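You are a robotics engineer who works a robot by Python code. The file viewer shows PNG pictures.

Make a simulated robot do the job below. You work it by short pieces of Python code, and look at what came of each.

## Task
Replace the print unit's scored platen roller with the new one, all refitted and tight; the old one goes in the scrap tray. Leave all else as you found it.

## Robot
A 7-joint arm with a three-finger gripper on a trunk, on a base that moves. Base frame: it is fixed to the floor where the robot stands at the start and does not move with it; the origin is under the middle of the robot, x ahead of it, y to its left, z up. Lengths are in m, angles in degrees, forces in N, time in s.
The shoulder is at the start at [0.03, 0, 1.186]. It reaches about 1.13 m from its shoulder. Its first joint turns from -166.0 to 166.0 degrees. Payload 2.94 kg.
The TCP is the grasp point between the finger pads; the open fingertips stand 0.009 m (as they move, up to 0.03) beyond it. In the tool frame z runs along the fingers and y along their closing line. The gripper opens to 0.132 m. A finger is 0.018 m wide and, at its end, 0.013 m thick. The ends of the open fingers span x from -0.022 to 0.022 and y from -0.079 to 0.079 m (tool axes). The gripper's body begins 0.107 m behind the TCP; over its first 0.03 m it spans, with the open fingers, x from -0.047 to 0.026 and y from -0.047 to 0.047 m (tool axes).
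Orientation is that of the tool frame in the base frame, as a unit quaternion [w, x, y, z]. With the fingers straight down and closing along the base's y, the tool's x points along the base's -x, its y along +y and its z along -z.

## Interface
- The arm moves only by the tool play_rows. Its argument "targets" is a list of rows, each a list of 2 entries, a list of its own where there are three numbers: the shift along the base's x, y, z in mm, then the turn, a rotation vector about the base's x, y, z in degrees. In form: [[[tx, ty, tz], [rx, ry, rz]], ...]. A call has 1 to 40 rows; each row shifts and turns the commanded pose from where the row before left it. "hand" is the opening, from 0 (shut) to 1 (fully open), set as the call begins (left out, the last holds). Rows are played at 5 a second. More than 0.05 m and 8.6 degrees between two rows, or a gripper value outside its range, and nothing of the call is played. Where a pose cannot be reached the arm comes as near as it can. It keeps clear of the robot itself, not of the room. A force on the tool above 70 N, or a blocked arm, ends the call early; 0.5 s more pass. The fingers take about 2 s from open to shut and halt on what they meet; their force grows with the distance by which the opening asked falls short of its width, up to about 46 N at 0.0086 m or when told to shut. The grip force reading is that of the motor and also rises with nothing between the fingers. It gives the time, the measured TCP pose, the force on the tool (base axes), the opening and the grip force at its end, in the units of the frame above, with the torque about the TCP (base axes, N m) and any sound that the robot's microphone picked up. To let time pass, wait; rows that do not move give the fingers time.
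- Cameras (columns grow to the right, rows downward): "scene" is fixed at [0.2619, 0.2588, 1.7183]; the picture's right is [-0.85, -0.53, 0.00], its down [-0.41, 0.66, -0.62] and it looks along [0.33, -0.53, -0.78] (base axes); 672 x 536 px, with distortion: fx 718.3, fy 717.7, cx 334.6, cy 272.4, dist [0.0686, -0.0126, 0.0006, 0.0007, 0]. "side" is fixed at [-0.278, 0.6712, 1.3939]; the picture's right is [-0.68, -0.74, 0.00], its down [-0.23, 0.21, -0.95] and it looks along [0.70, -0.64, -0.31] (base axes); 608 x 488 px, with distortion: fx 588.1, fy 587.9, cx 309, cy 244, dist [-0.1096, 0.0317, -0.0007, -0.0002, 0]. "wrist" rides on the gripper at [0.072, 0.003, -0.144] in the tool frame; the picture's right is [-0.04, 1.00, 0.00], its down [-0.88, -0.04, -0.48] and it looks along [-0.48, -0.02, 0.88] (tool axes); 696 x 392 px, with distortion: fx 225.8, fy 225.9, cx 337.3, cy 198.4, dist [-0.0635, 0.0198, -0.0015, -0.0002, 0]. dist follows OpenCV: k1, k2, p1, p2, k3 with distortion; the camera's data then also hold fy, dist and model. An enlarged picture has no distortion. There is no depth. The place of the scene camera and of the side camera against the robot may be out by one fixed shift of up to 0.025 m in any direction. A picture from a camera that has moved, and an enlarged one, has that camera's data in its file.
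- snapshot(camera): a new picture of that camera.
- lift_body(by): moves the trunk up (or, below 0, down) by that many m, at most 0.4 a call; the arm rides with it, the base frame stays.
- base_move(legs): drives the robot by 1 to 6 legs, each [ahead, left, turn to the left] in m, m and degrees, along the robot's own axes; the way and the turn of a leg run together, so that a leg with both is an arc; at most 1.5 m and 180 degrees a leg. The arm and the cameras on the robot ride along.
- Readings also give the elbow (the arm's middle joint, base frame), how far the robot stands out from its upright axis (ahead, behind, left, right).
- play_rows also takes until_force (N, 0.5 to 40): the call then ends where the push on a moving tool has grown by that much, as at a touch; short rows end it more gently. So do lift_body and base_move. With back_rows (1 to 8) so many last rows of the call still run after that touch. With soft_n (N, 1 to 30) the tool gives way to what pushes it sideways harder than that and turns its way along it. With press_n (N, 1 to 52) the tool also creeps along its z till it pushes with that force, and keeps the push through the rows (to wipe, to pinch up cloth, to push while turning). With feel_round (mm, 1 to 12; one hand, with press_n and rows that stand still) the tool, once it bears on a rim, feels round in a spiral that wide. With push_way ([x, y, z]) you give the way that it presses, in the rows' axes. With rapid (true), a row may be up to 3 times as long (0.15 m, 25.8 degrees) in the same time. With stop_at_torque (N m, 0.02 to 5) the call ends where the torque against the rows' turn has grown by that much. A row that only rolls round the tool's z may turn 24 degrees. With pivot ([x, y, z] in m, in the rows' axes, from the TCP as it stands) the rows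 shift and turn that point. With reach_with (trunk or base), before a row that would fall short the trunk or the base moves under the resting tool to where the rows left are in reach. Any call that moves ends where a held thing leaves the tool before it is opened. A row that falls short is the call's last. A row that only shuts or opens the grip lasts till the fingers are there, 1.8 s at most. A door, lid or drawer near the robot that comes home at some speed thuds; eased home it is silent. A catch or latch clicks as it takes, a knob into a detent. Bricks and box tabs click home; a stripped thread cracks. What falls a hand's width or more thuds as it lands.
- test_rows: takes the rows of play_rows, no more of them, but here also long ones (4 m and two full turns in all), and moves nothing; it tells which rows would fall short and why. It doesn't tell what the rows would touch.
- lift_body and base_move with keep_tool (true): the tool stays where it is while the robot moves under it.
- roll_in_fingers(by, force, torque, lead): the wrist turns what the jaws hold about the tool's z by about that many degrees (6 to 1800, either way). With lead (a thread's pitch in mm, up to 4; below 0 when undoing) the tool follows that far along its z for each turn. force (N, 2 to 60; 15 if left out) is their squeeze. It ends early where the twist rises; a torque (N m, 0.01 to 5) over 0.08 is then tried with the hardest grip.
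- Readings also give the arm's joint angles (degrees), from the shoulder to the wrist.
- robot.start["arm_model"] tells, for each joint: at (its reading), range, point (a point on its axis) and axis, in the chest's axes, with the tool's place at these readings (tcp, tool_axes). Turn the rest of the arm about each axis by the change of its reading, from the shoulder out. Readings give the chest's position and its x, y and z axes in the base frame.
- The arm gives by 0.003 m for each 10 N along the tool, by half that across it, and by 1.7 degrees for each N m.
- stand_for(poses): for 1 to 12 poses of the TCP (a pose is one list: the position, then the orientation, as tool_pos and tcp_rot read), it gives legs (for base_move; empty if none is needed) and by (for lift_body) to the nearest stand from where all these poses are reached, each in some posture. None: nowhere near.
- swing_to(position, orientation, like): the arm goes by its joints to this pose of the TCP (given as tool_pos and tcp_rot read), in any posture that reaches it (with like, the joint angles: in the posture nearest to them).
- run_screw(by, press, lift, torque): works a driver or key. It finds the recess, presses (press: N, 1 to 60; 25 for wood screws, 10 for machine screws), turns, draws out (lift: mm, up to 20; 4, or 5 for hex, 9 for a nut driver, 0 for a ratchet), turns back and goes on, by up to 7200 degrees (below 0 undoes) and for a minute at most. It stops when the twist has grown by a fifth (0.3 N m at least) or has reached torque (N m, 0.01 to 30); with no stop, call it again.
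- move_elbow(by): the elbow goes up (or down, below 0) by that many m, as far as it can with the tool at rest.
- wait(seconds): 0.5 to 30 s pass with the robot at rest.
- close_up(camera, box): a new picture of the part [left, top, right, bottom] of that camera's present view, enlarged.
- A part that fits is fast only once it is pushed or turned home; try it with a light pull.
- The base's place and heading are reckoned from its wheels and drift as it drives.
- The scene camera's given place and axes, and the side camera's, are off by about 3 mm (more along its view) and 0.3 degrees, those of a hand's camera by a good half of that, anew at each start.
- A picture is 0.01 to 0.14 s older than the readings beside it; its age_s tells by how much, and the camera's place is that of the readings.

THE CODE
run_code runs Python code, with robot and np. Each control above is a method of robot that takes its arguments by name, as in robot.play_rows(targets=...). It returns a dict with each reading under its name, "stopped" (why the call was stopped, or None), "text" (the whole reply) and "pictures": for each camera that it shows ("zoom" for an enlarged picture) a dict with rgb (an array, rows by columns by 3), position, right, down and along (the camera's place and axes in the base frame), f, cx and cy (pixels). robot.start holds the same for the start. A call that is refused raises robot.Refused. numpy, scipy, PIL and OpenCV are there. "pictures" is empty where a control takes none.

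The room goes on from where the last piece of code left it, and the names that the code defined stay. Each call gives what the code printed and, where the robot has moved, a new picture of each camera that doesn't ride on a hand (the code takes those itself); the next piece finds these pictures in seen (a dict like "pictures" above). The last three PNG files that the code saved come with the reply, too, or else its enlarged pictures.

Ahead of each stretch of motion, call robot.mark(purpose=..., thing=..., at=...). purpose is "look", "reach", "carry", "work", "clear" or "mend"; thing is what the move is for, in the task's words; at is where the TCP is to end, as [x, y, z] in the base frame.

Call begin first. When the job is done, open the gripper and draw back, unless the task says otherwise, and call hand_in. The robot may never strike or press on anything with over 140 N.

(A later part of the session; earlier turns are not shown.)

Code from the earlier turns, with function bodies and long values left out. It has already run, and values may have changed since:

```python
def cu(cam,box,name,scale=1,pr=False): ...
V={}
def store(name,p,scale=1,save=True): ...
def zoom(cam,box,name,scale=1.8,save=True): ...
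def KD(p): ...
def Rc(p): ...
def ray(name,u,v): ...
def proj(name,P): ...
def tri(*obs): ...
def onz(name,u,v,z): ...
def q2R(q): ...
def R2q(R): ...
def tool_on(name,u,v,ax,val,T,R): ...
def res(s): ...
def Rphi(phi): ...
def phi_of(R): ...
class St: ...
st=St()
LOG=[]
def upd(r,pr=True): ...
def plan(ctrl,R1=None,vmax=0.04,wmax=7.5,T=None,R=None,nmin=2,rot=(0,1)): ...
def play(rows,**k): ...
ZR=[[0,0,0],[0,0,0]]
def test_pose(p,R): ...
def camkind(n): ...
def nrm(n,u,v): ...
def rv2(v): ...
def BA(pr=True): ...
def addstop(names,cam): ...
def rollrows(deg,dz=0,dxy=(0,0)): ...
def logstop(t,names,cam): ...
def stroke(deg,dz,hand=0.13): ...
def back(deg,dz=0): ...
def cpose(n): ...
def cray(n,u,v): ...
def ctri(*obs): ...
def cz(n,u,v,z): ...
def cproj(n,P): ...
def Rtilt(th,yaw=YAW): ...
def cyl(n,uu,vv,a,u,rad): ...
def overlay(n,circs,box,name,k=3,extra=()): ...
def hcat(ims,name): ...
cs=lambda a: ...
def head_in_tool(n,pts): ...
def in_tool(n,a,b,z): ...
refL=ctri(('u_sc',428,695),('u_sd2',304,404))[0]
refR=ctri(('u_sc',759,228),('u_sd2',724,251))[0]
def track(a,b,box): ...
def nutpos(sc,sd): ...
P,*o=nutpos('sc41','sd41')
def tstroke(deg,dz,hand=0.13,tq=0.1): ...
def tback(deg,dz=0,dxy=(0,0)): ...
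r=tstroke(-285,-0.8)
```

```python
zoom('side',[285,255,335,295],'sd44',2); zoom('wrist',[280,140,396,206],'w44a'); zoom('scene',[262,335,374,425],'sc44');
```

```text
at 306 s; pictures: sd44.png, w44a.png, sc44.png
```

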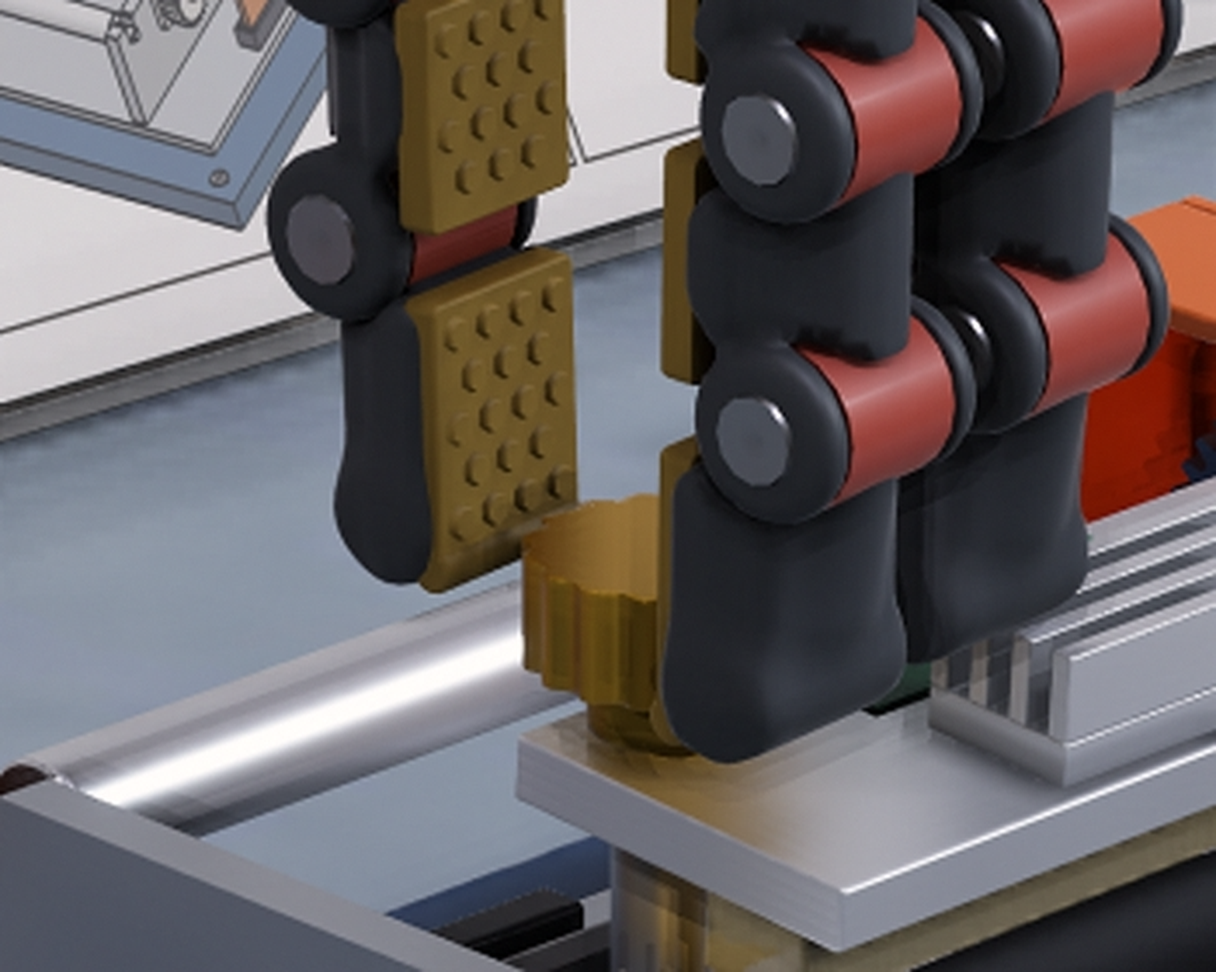

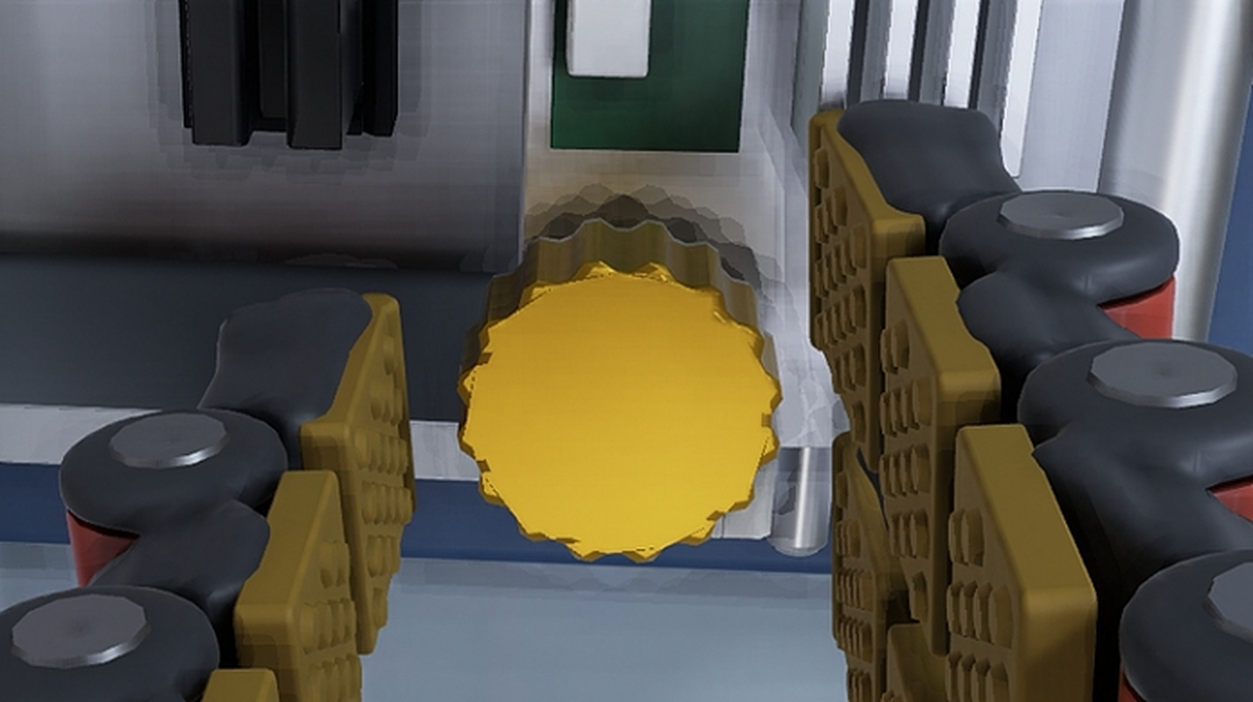

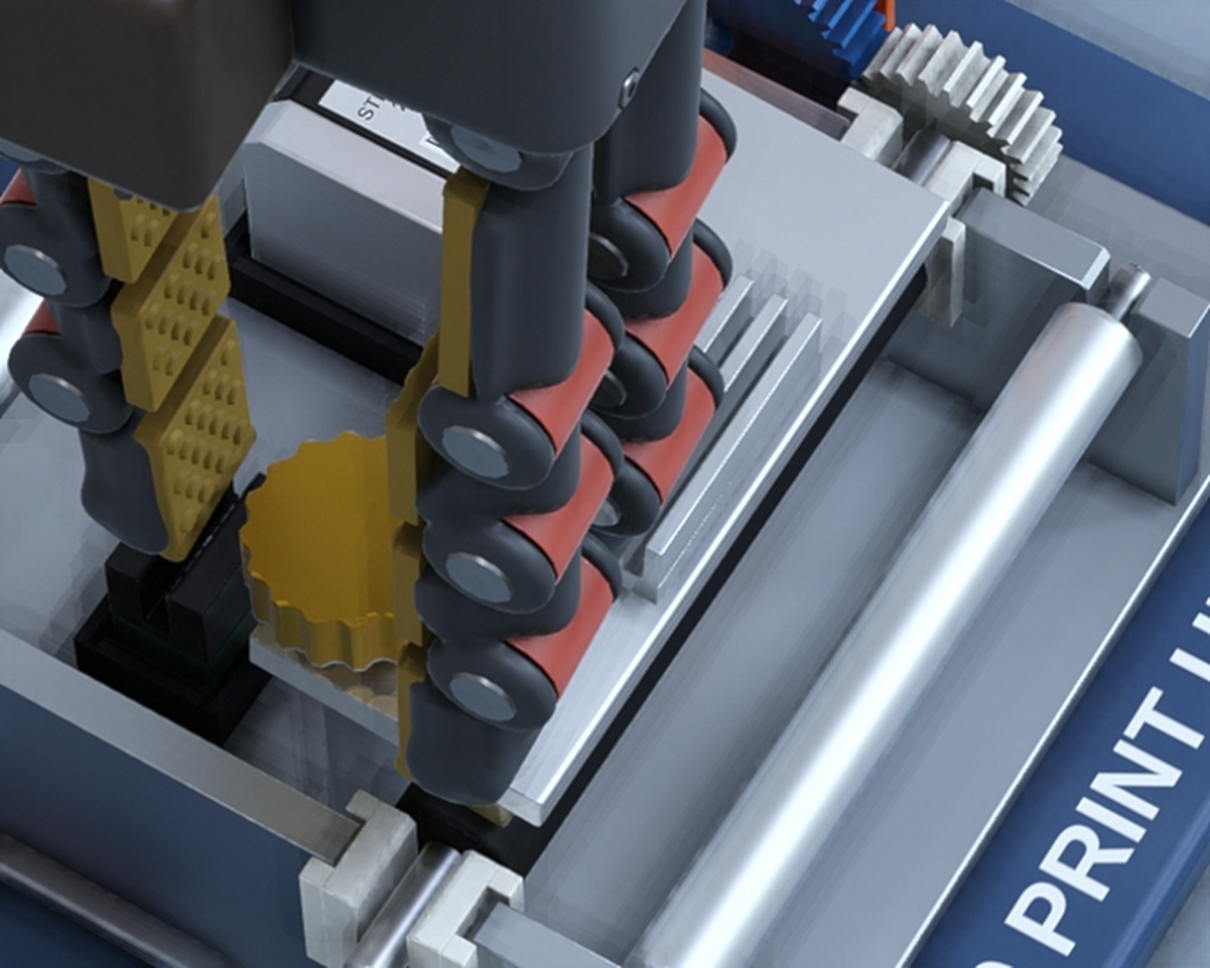

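```python
import inspect
print(st.T, phi_of(st.R))
print(st.last['text'])
print(refL, refR)
zoom('side',[285,255,335,295],'m_sd')
zoom('scene',[270,360,320,400],'m_sc')
zoom('wrist',[280,140,396,206],'m_wr')
```

```text
[ 0.5392 -0.0981  0.9727] -173.191166264478
clock: 305.4
tool_pos: [0.5392, -0.0981, 0.9727]
tcp_rot: [0.003, 0.748, -0.664, -0.002]
ft_force: [1.0, -2.5, 4.6]
ft_torque: [-0.18, -0.03, 0.02]
finger_gap: 0.0331
grasp_force: 0.1
joint angles: [10.7, 9.3, 34.7, 96.8, -0.2, 39.2, -107.3]
elbow: [0.2464, -0.0418, 1.5368]
joints allow a turn about the tool's z of: [280.0, -60.0]
trunk travel left (down, up): [-0.25, 0.29]
robot x, y, heading: [-0.0014, -0.0004, -0.0]
stands out: [0.6, 0.27, 0.27, 0.27]
chest position: [0.0055, 0.0001, 1.1854]
chest axes: [[1.0, -0.0005, -0.0044], [0.0005, 1.0, 0.0006], [0.0044, -0.0006, 1.0]]
stopped in row 15: the torque grew by the amount asked; the commanded pose is now the measured one
[ 0.5385 -0.0979  0.9473] [ 0.5407 -0.1702  0.9473]
at 306 s; pictures: m_sd.png, m_sc.png, m_wr.png
```

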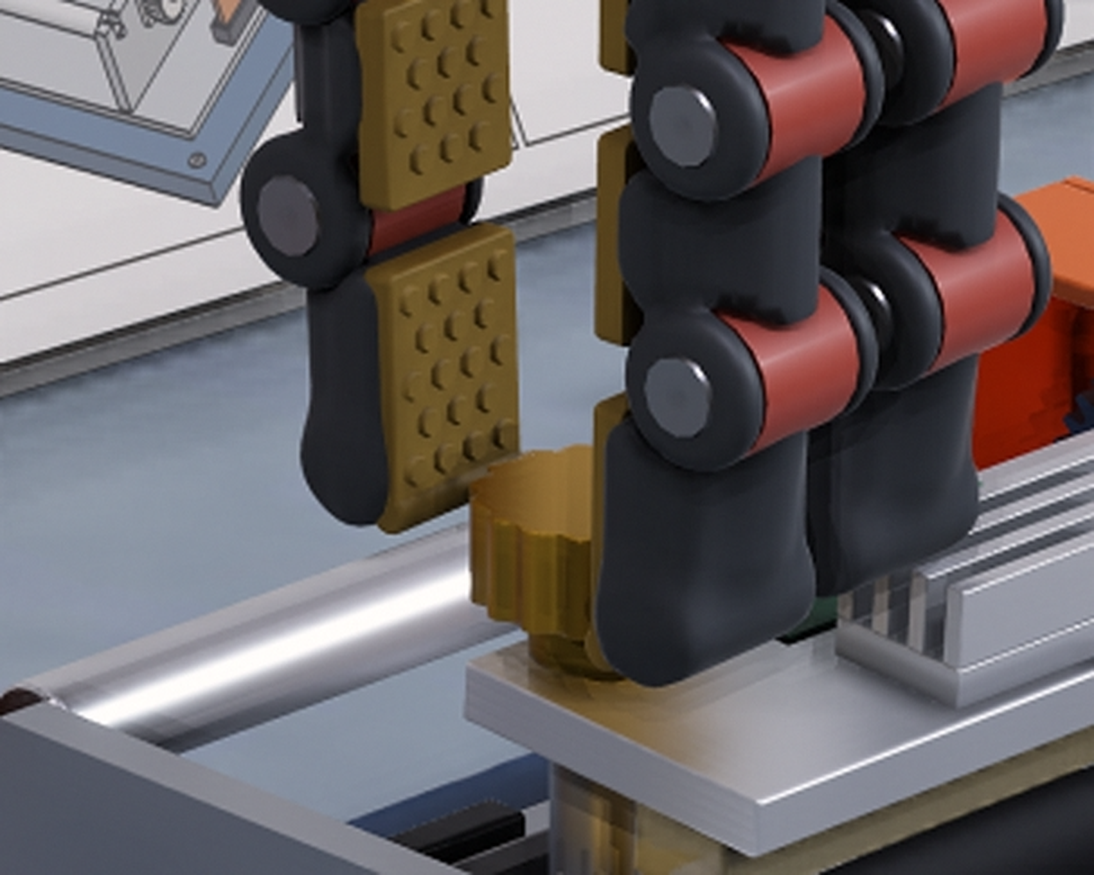

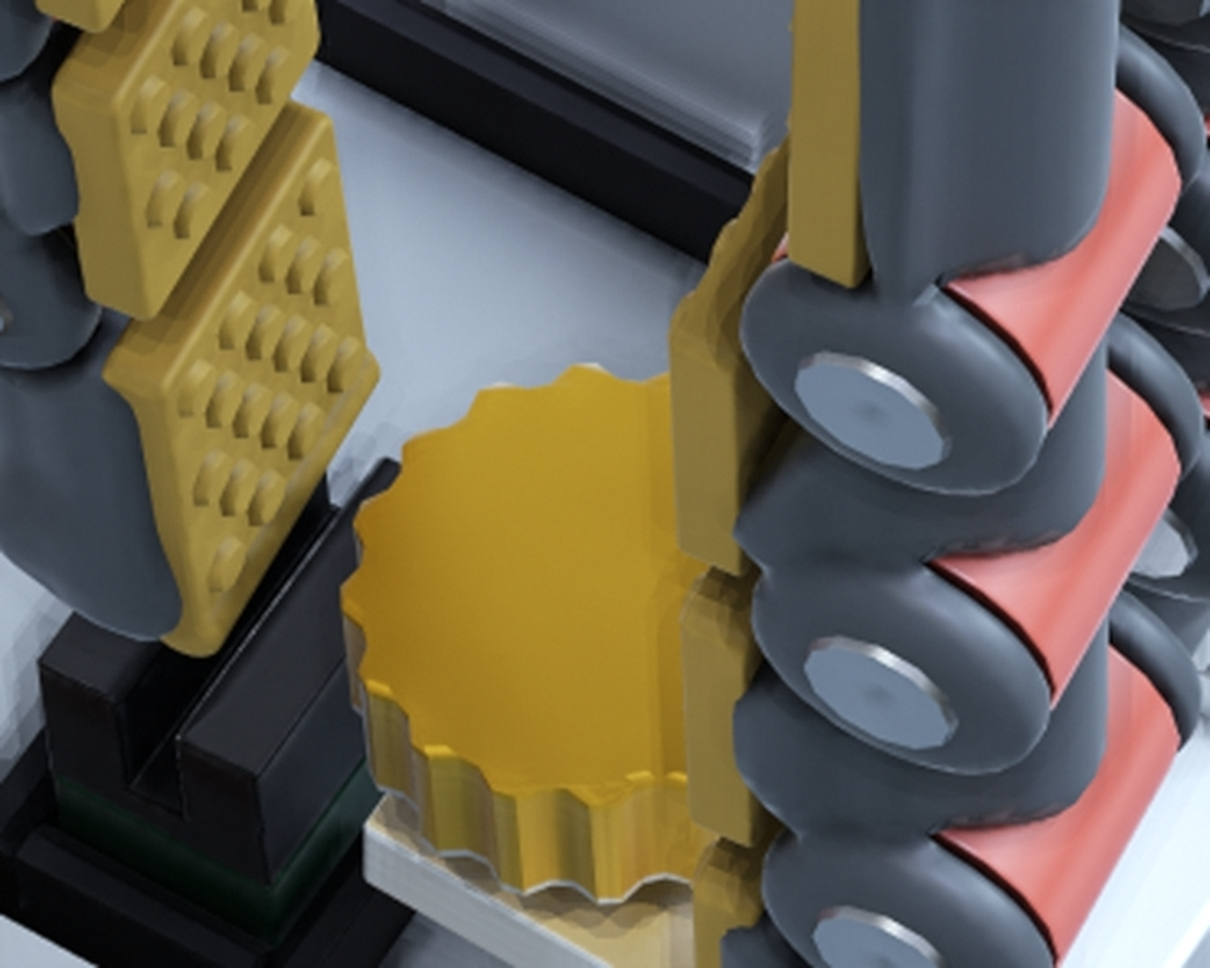

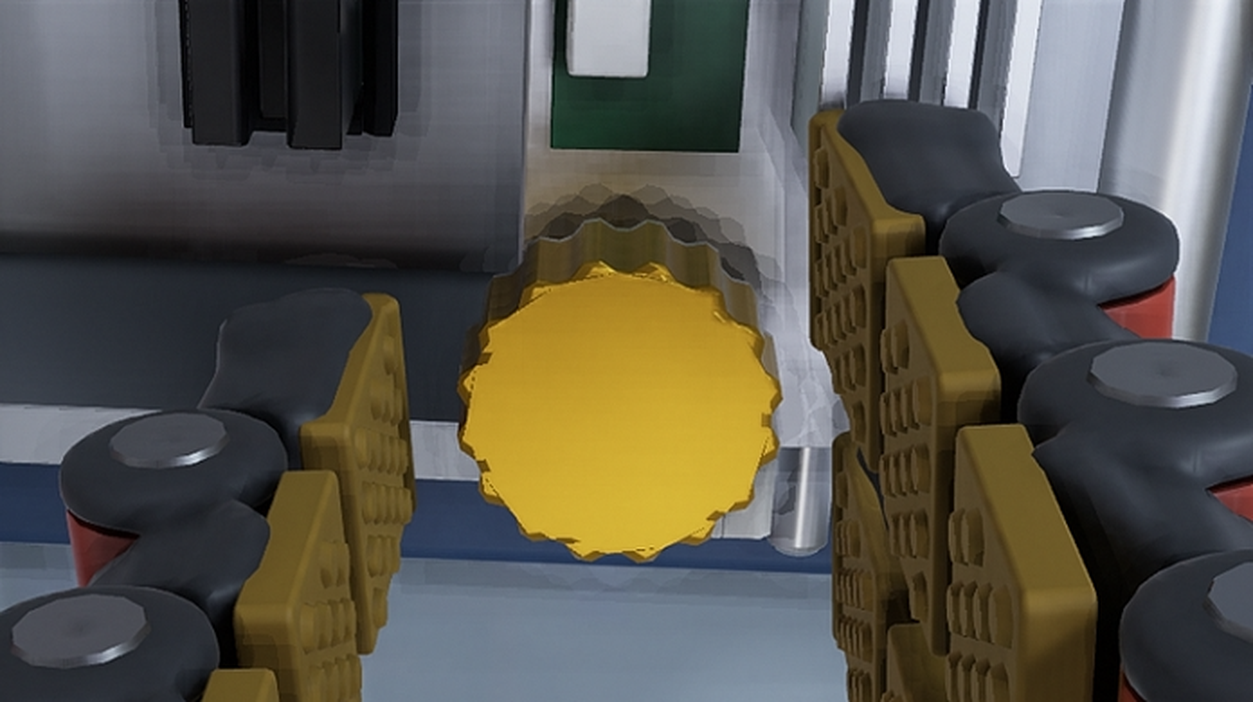

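```python
robot.mark(purpose="mend", thing="left thumb nut", at=[0.5385,-0.0978,0.975])
r=play([[[-0.4,0.2,2.5],[0,0,0]],ZR],hand=0.25)
```

```text
t=306.1 T=[ 0.5353 -0.0947  0.9732] phi=-173.35 zax=[-0.0043  0.0012 -1.    ] F=[ 0.1  0.  -0.5] M=[-0.04  0.   -0.02] gap=0.0331 gf=0.0 stop=None j7=-107.4
at 306 s; pictures: scene, side
```

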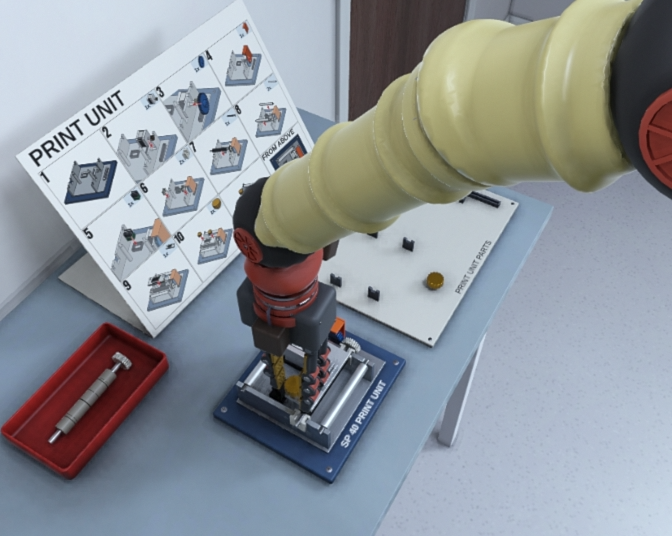

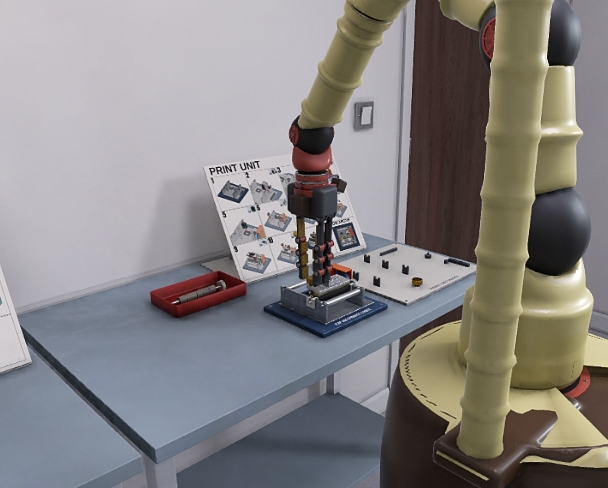

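```python
print(st.last['text'])
zoom('side',[285,255,335,295],'m_sd2')
zoom('scene',[270,360,320,400],'m_sc2')
zoom('wrist',[280,140,396,206],'m_wr2')
for l in LOG[-8:]: print(l['clock'],l['tool_pos'],l['ft_force'],l['ft_torque'],l['finger_gap'],l['stopped'])
```

```text
clock: 306.1
tool_pos: [0.5353, -0.0947, 0.9732]
tcp_rot: [0.001, 0.747, -0.665, -0.002]
ft_force: [0.1, 0.0, -0.5]
ft_torque: [-0.04, 0.0, -0.02]
finger_gap: 0.0331
grasp_force: 0.0
joint angles: [10.7, 9.0, 34.9, 97.2, 0.0, 39.1, -107.4]
elbow: [0.2458, -0.04, 1.5365]
joints allow a turn about the tool's z of: [280.0, -60.0]
trunk travel left (down, up): [-0.25, 0.29]
robot x, y, heading: [-0.0015, -0.0002, -0.0]
stands out: [0.597, 0.27, 0.27, 0.27]
chest position: [0.0052, -0.0002, 1.1859]
chest axes: [[1.0, 0.0001, -0.0042], [-0.0001, 1.0, -0.0002], [0.0042, 0.0002, 1.0]]
288.0 [0.5389, -0.0986, 0.9755] [0.3, -0.1, -0.2] [-0.05, 0.02, 0.01] 0.0335 None
289.3 [0.54, -0.0991, 0.9748] [1.2, -1.3, -0.3] [0.0, -0.01, -0.02] 0.0241 None
292.5 [0.5403, -0.0968, 0.9743] [0.9, 3.3, 0.3] [0.22, 0.06, 0.02] 0.0241 None
296.4 [0.5398, -0.0992, 0.9739] [-0.4, 0.0, 0.7] [0.01, -0.02, -0.02] 0.0325 None
297.6 [0.54, -0.0996, 0.9734] [0.2, 1.9, 0.5] [0.0, -0.01, -0.02] 0.0237 None
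300.8 [0.5394, -0.098, 0.9729] [-0.8, 4.0, 4.1] [0.24, 0.16, 0.02] 0.0233 None
305.4 [0.5392, -0.0981, 0.9727] [1.0, -2.5, 4.6] [-0.18, -0.03, 0.02] 0.0331 stopped in row 15: the torque grew by the amount asked; the commanded pose is now the measured one
306.1 [0.5353, -0.0947, 0.9732] [0.1, 0.0, -0.5] [-0.04, 0.0, -0.02] 0.0331 None
at 306 s; pictures: m_sd2.png, m_sc2.png, m_wr2.png
```

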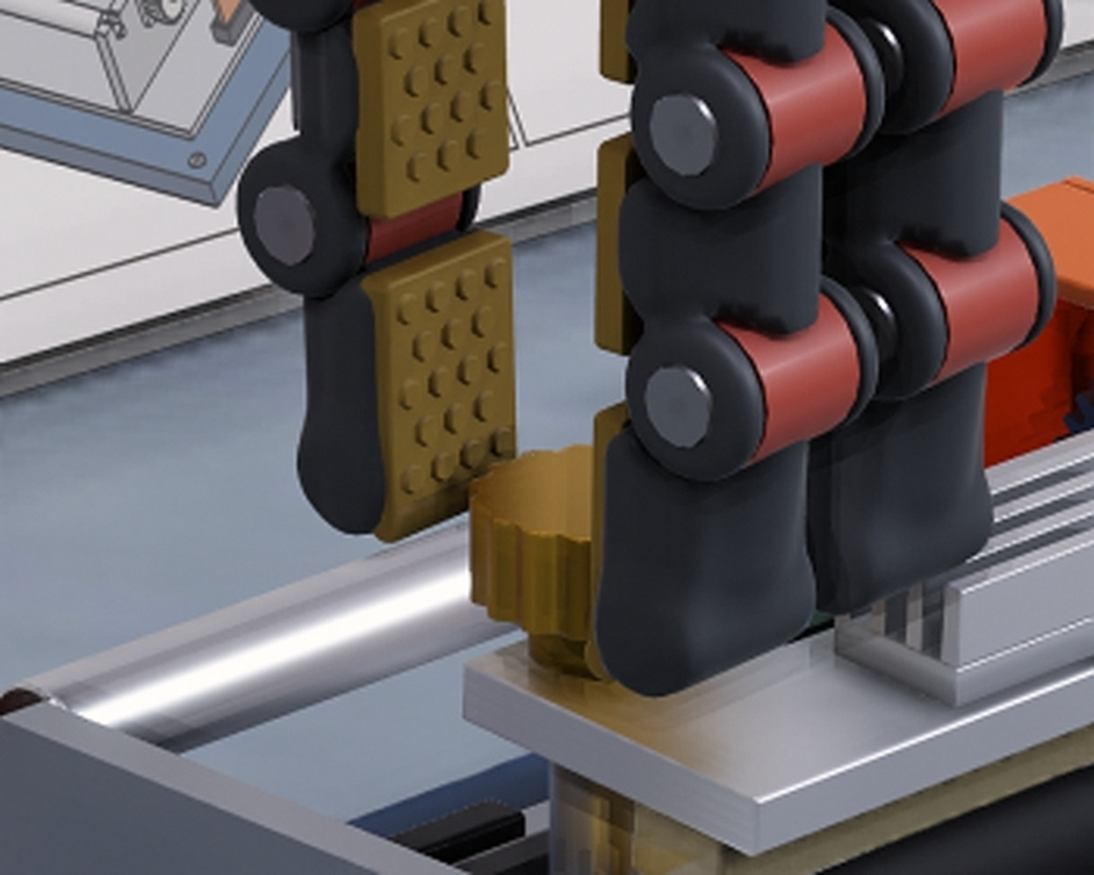

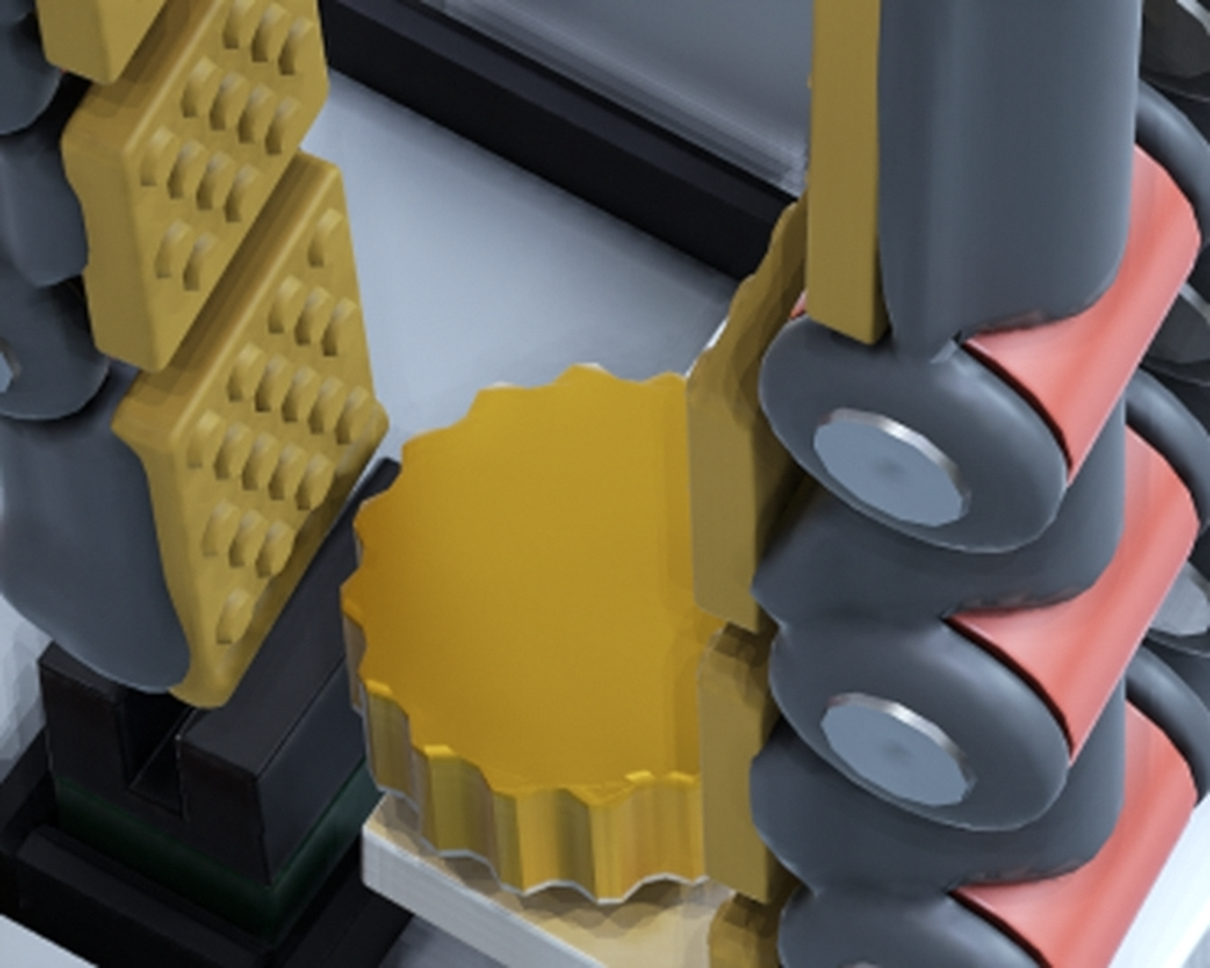

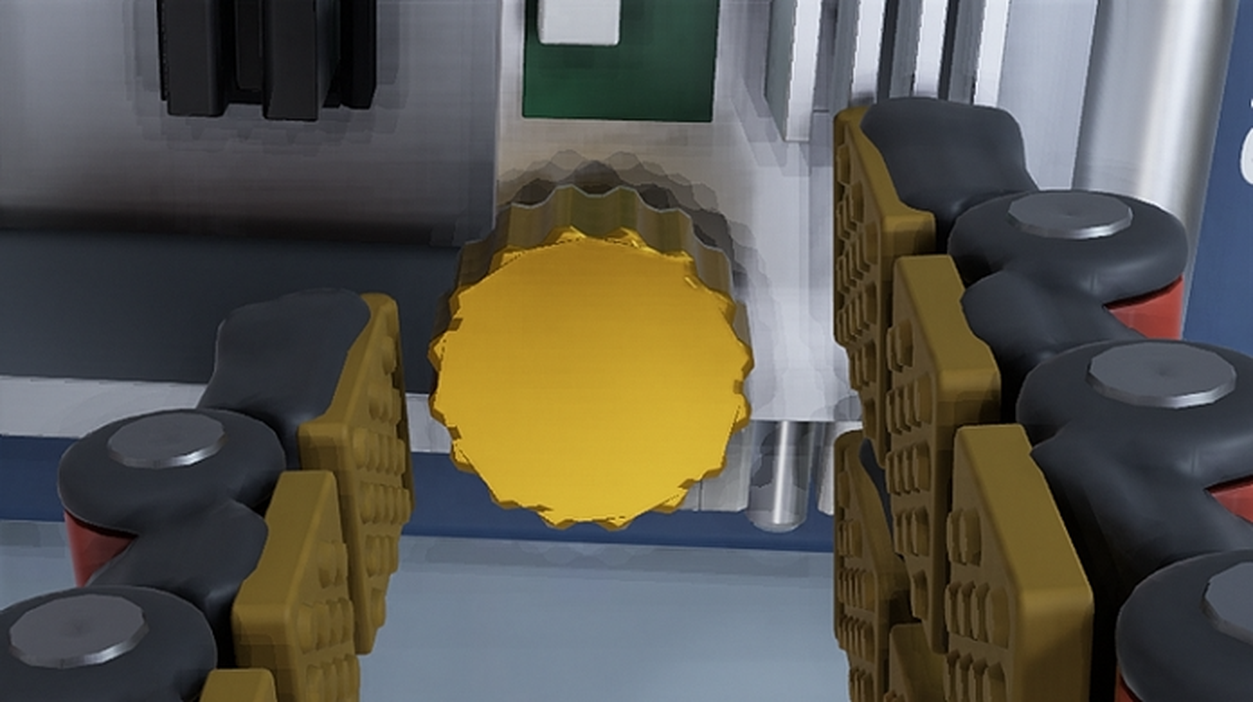

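```python
for n,uv in (('m_wr',(619,411)),('m_wr2',(591,378))):
    p=in_tool(n,uv[0],uv[1],0.0241); print(p*1000, st.R@p*1000)
p=in_tool('m_wr2',591,378,0.0241)
off=st.R@(p-np.array([0,0.0003,p[2]]))*1000
print(off, st.T+off/1000)
```

```text
[ 1.0838  0.0822 24.1   ] [ -0.0602  -1.0579 -24.1012]
[ 3.8794 -1.9118 24.1   ] [  2.2439  -3.6039 -24.1141]
[ 2.646  -3.5973 -0.0156] [ 0.5379 -0.0983  0.9732]
at 306 s; pictures: none, as the robot has not moved
```

```python
robot.mark(purpose="mend", thing="left thumb nut", at=[0.5383,-0.098,0.975])
r=play([[[0.6,-0.6,2.0],[0,0,0]],[[2.0,-2.4,0],[0,0,4]],[[0,0,0],[0,0,20]],[[0,0,0],[0,0,14]]],hand=0.25,stop_at_torque=0.3)
zoom('side',[285,255,335,295],'m_sd3')
zoom('wrist',[280,140,396,206],'m_wr3')
```

```text
t=307.3 T=[ 0.5397 -0.0969  0.976 ] phi=-135.03 zax=[-0.0048  0.0041 -1.    ] F=[-0.5 -0.7 -0.1] M=[-0.01 -0.02 -0.02] gap=0.0331 gf=0.1 stop=None j7=-146.2
at 307 s; pictures: scene, side, m_sd3.png, m_wr3.png
```

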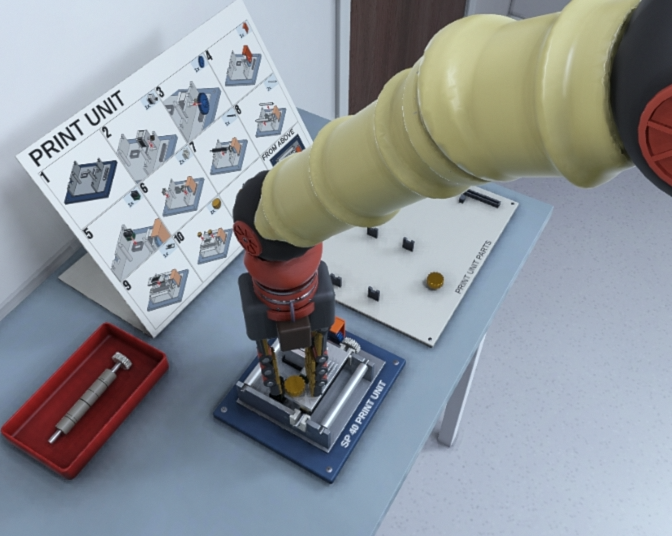

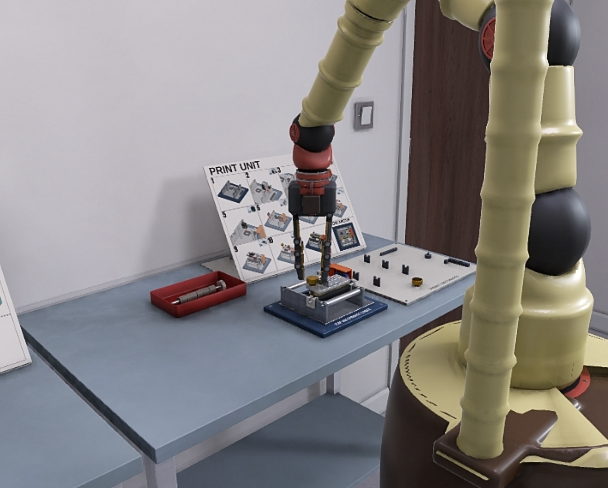

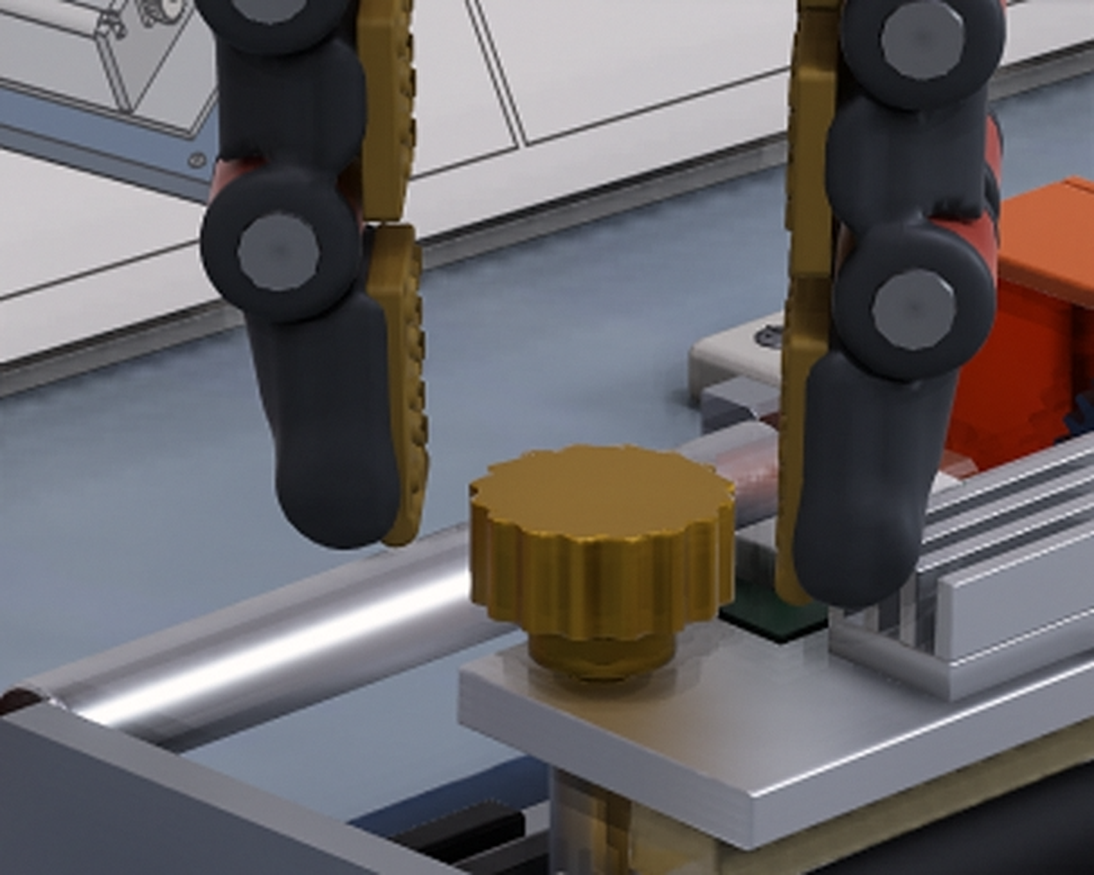

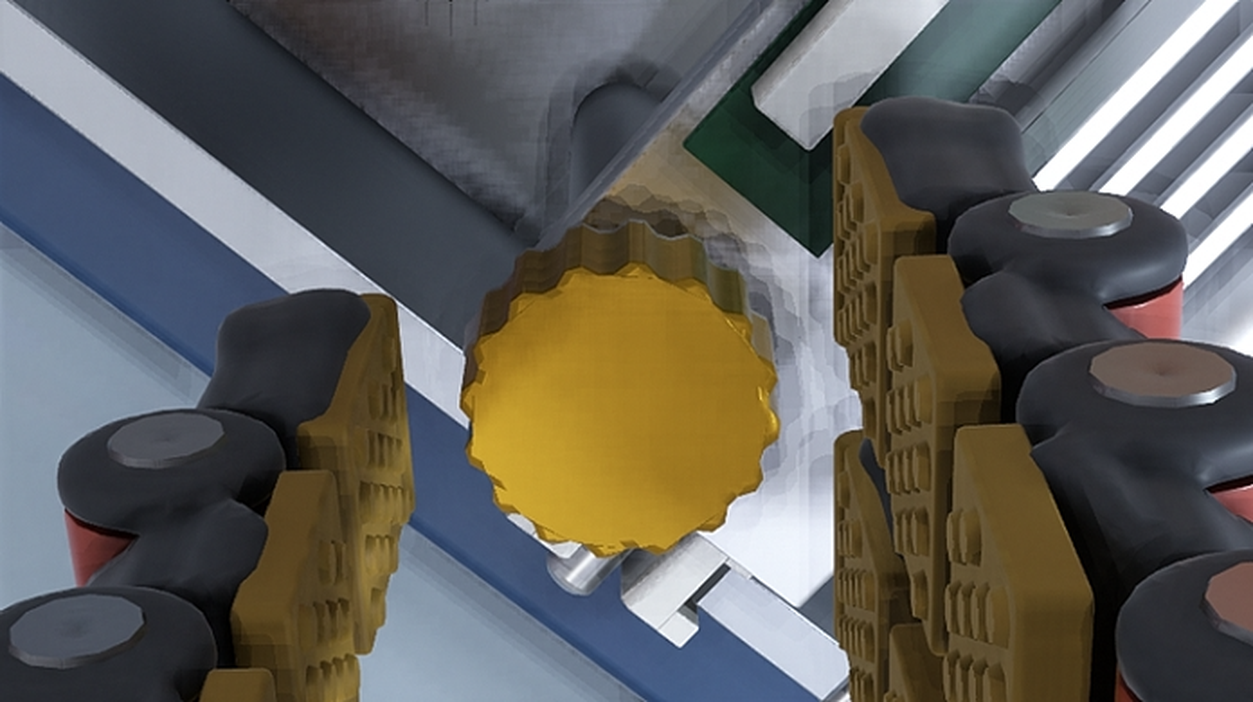

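```python
from PIL import Image
zoom('side',[295,255,365,311],'n_sd',save=False)
zoom('scene',[262,335,374,425],'n_sc',save=False)
print(V['u_sd2'].keys() if isinstance(V['u_sd2'],dict) else type(V['u_sd2']))
```

```text
dict_keys(['position', 'right', 'down', 'along', 'f', 'cx', 'cy', 'age_s', 'rgb', 's', 'sx', 'sy'])
at 307 s; pictures: 318_zoom.png, 319_zoom.png
```

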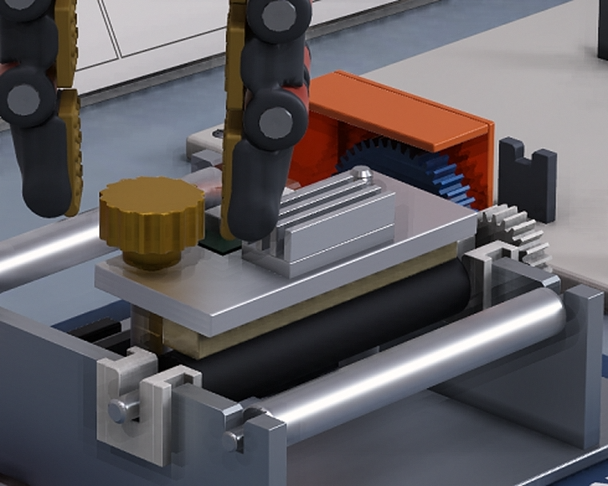

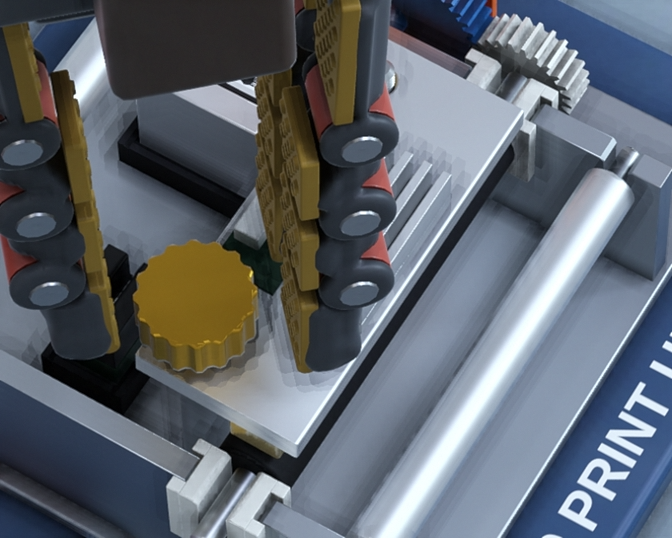

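```python
def up(n,s=1.8):
    im=Image.fromarray(V[n]['rgb']); return im.resize((int(im.width*s),int(im.height*s)),Image.LANCZOS)
for a,b,o in (('u_sd2','n_sd','c1'),('u_sc','n_sc','c2')):
    print(V[a]['rgb'].shape,V[b]['rgb'].shape,V[a]['f'],V[b]['f'],V[a]['along'],V[b]['along'])
    A=np.array(up(a).convert('L')); B=np.array(up(b).convert('L'))
    Image.fromarray(np.dstack([A,B,B])).save(o+'.png')
up('u_sd2').save('c3.png')
```

```text
(486, 608, 3) (486, 608, 3) 5091.7 5091.7 [ 0.6988 -0.6436 -0.3122] [ 0.6988 -0.6436 -0.3122]
(538, 672, 3) (538, 672, 3) 4303.0 4306.9 [ 0.3294 -0.5288 -0.7822] [ 0.3294 -0.5288 -0.7822]
at 307 s; pictures: c1.png, c2.png, c3.png
```

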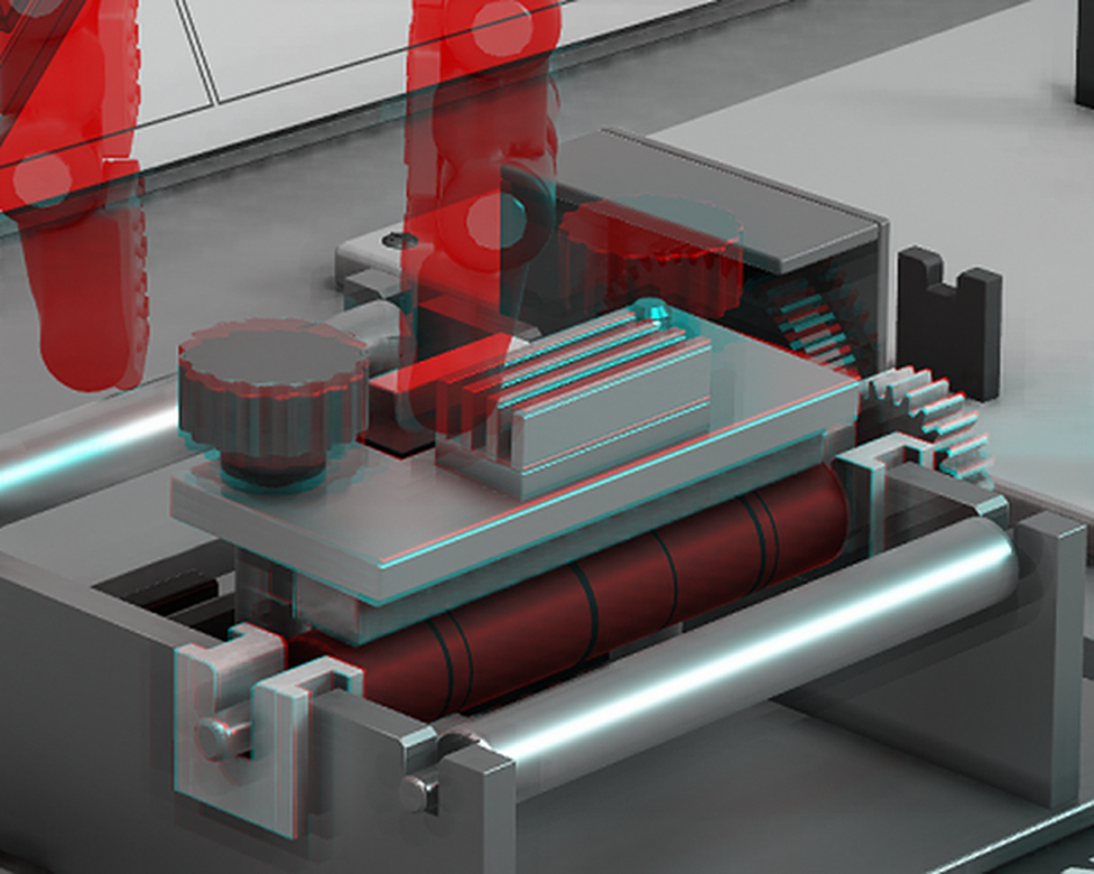

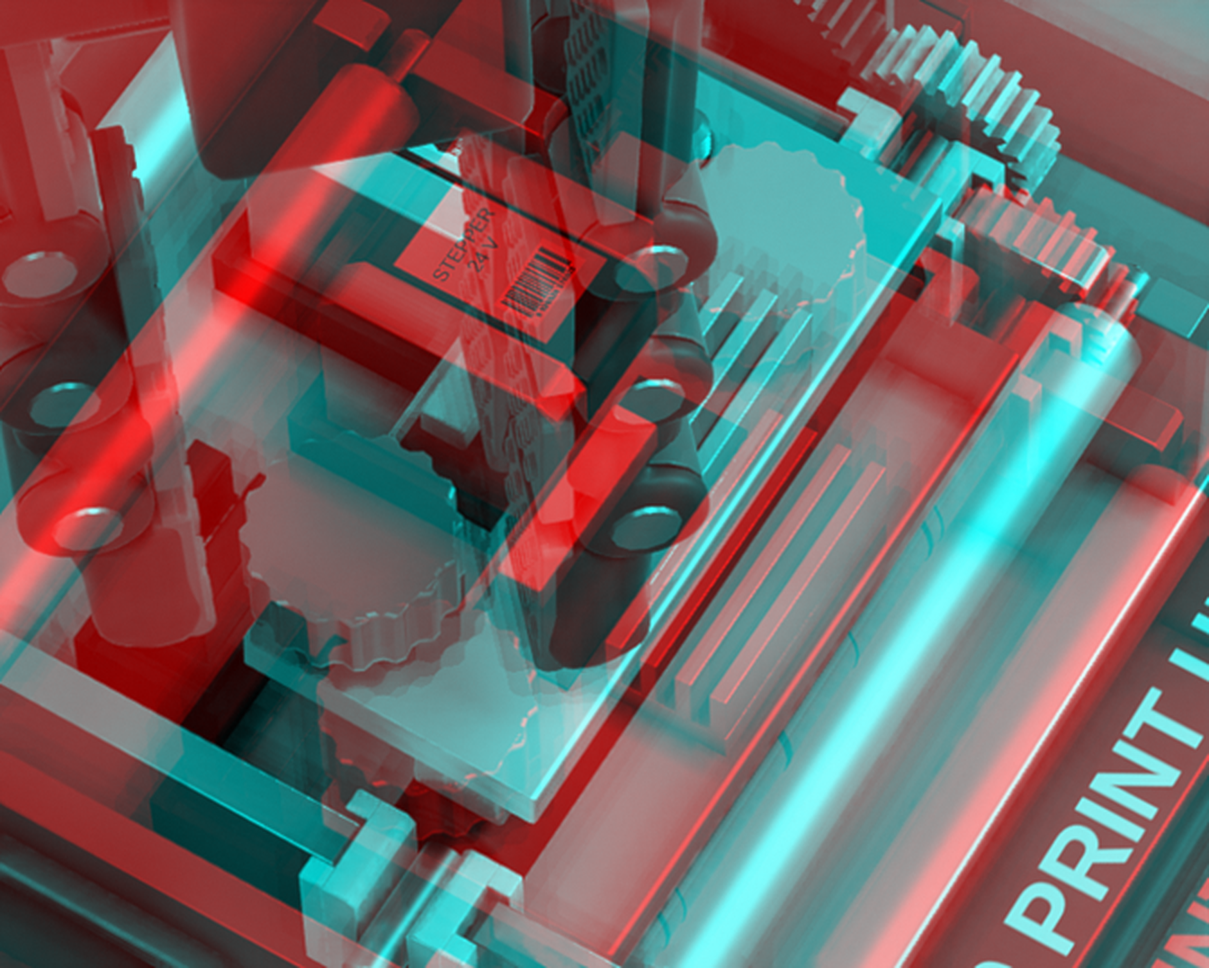

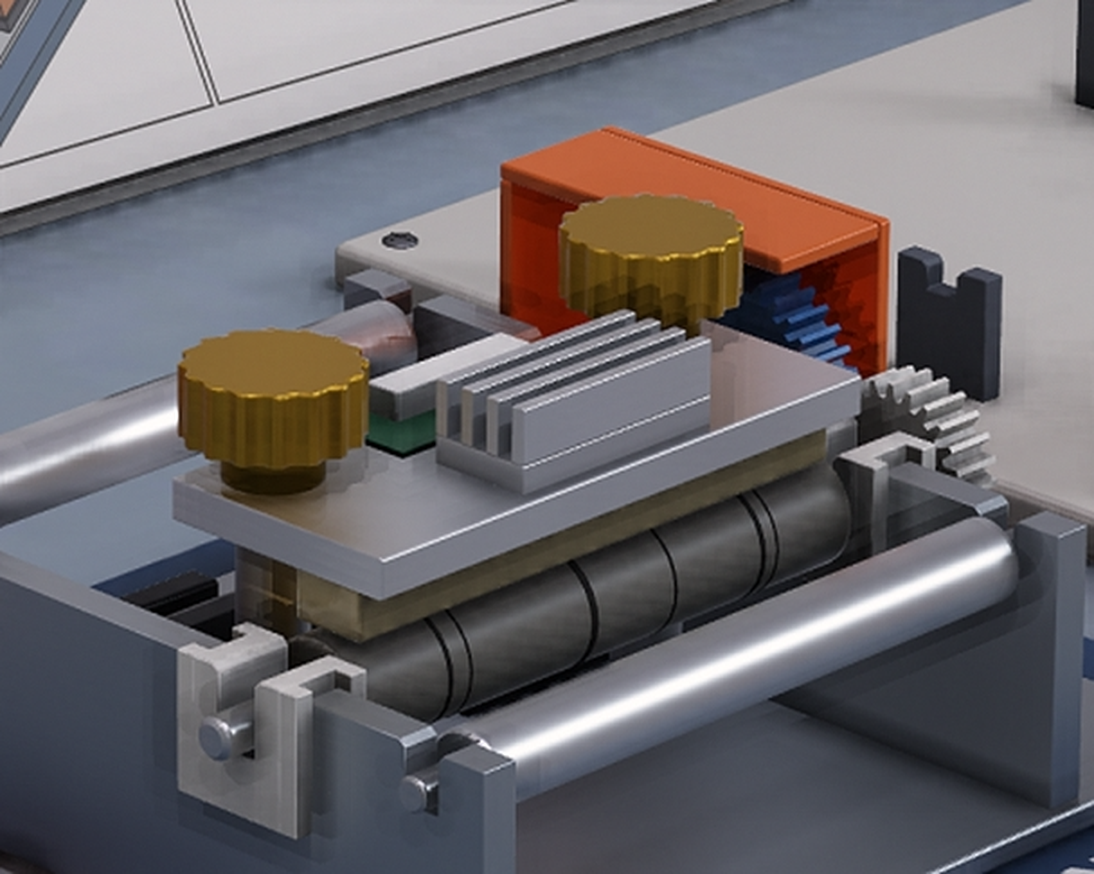

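```python
robot.mark(purpose="work", thing="left thumb nut", at=[0.5385,-0.0978,0.9745])
r=play([[[0,0,-0.7],[0,0,0]]],hand=0.13)
if not 0.021<r['finger_gap']<0.026: r=play([ZR],hand=0.13)
assert 0.021<r['finger_gap']<0.026
r=play(rollrows(-285,-0.5),stop_at_torque=0.1)
zoom('side',[285,255,335,295],'m_sd4')
zoom('wrist',[280,140,396,206],'m_wr4')
```

```text
t=308.7 T=[ 0.5401 -0.0971  0.9749] phi=-135.28 zax=[-0.0048  0.0042 -1.    ] F=[ 0.2  0.1 -0.9] M=[ 0.01 -0.03  0.04] gap=0.0234 gf=26.6 stop=None j7=-146.2
t=311.9 T=[ 0.5392 -0.0972  0.9756] phi=-60.57 zax=[-0.0053 -0.0035 -1.    ] F=[-1.5  3.3  0.6] M=[0.17 0.08 0.03] gap=0.0234 gf=26.5 stop=None j7=139.9
at 312 s; pictures: scene, side, m_sd4.png, m_wr4.png
```

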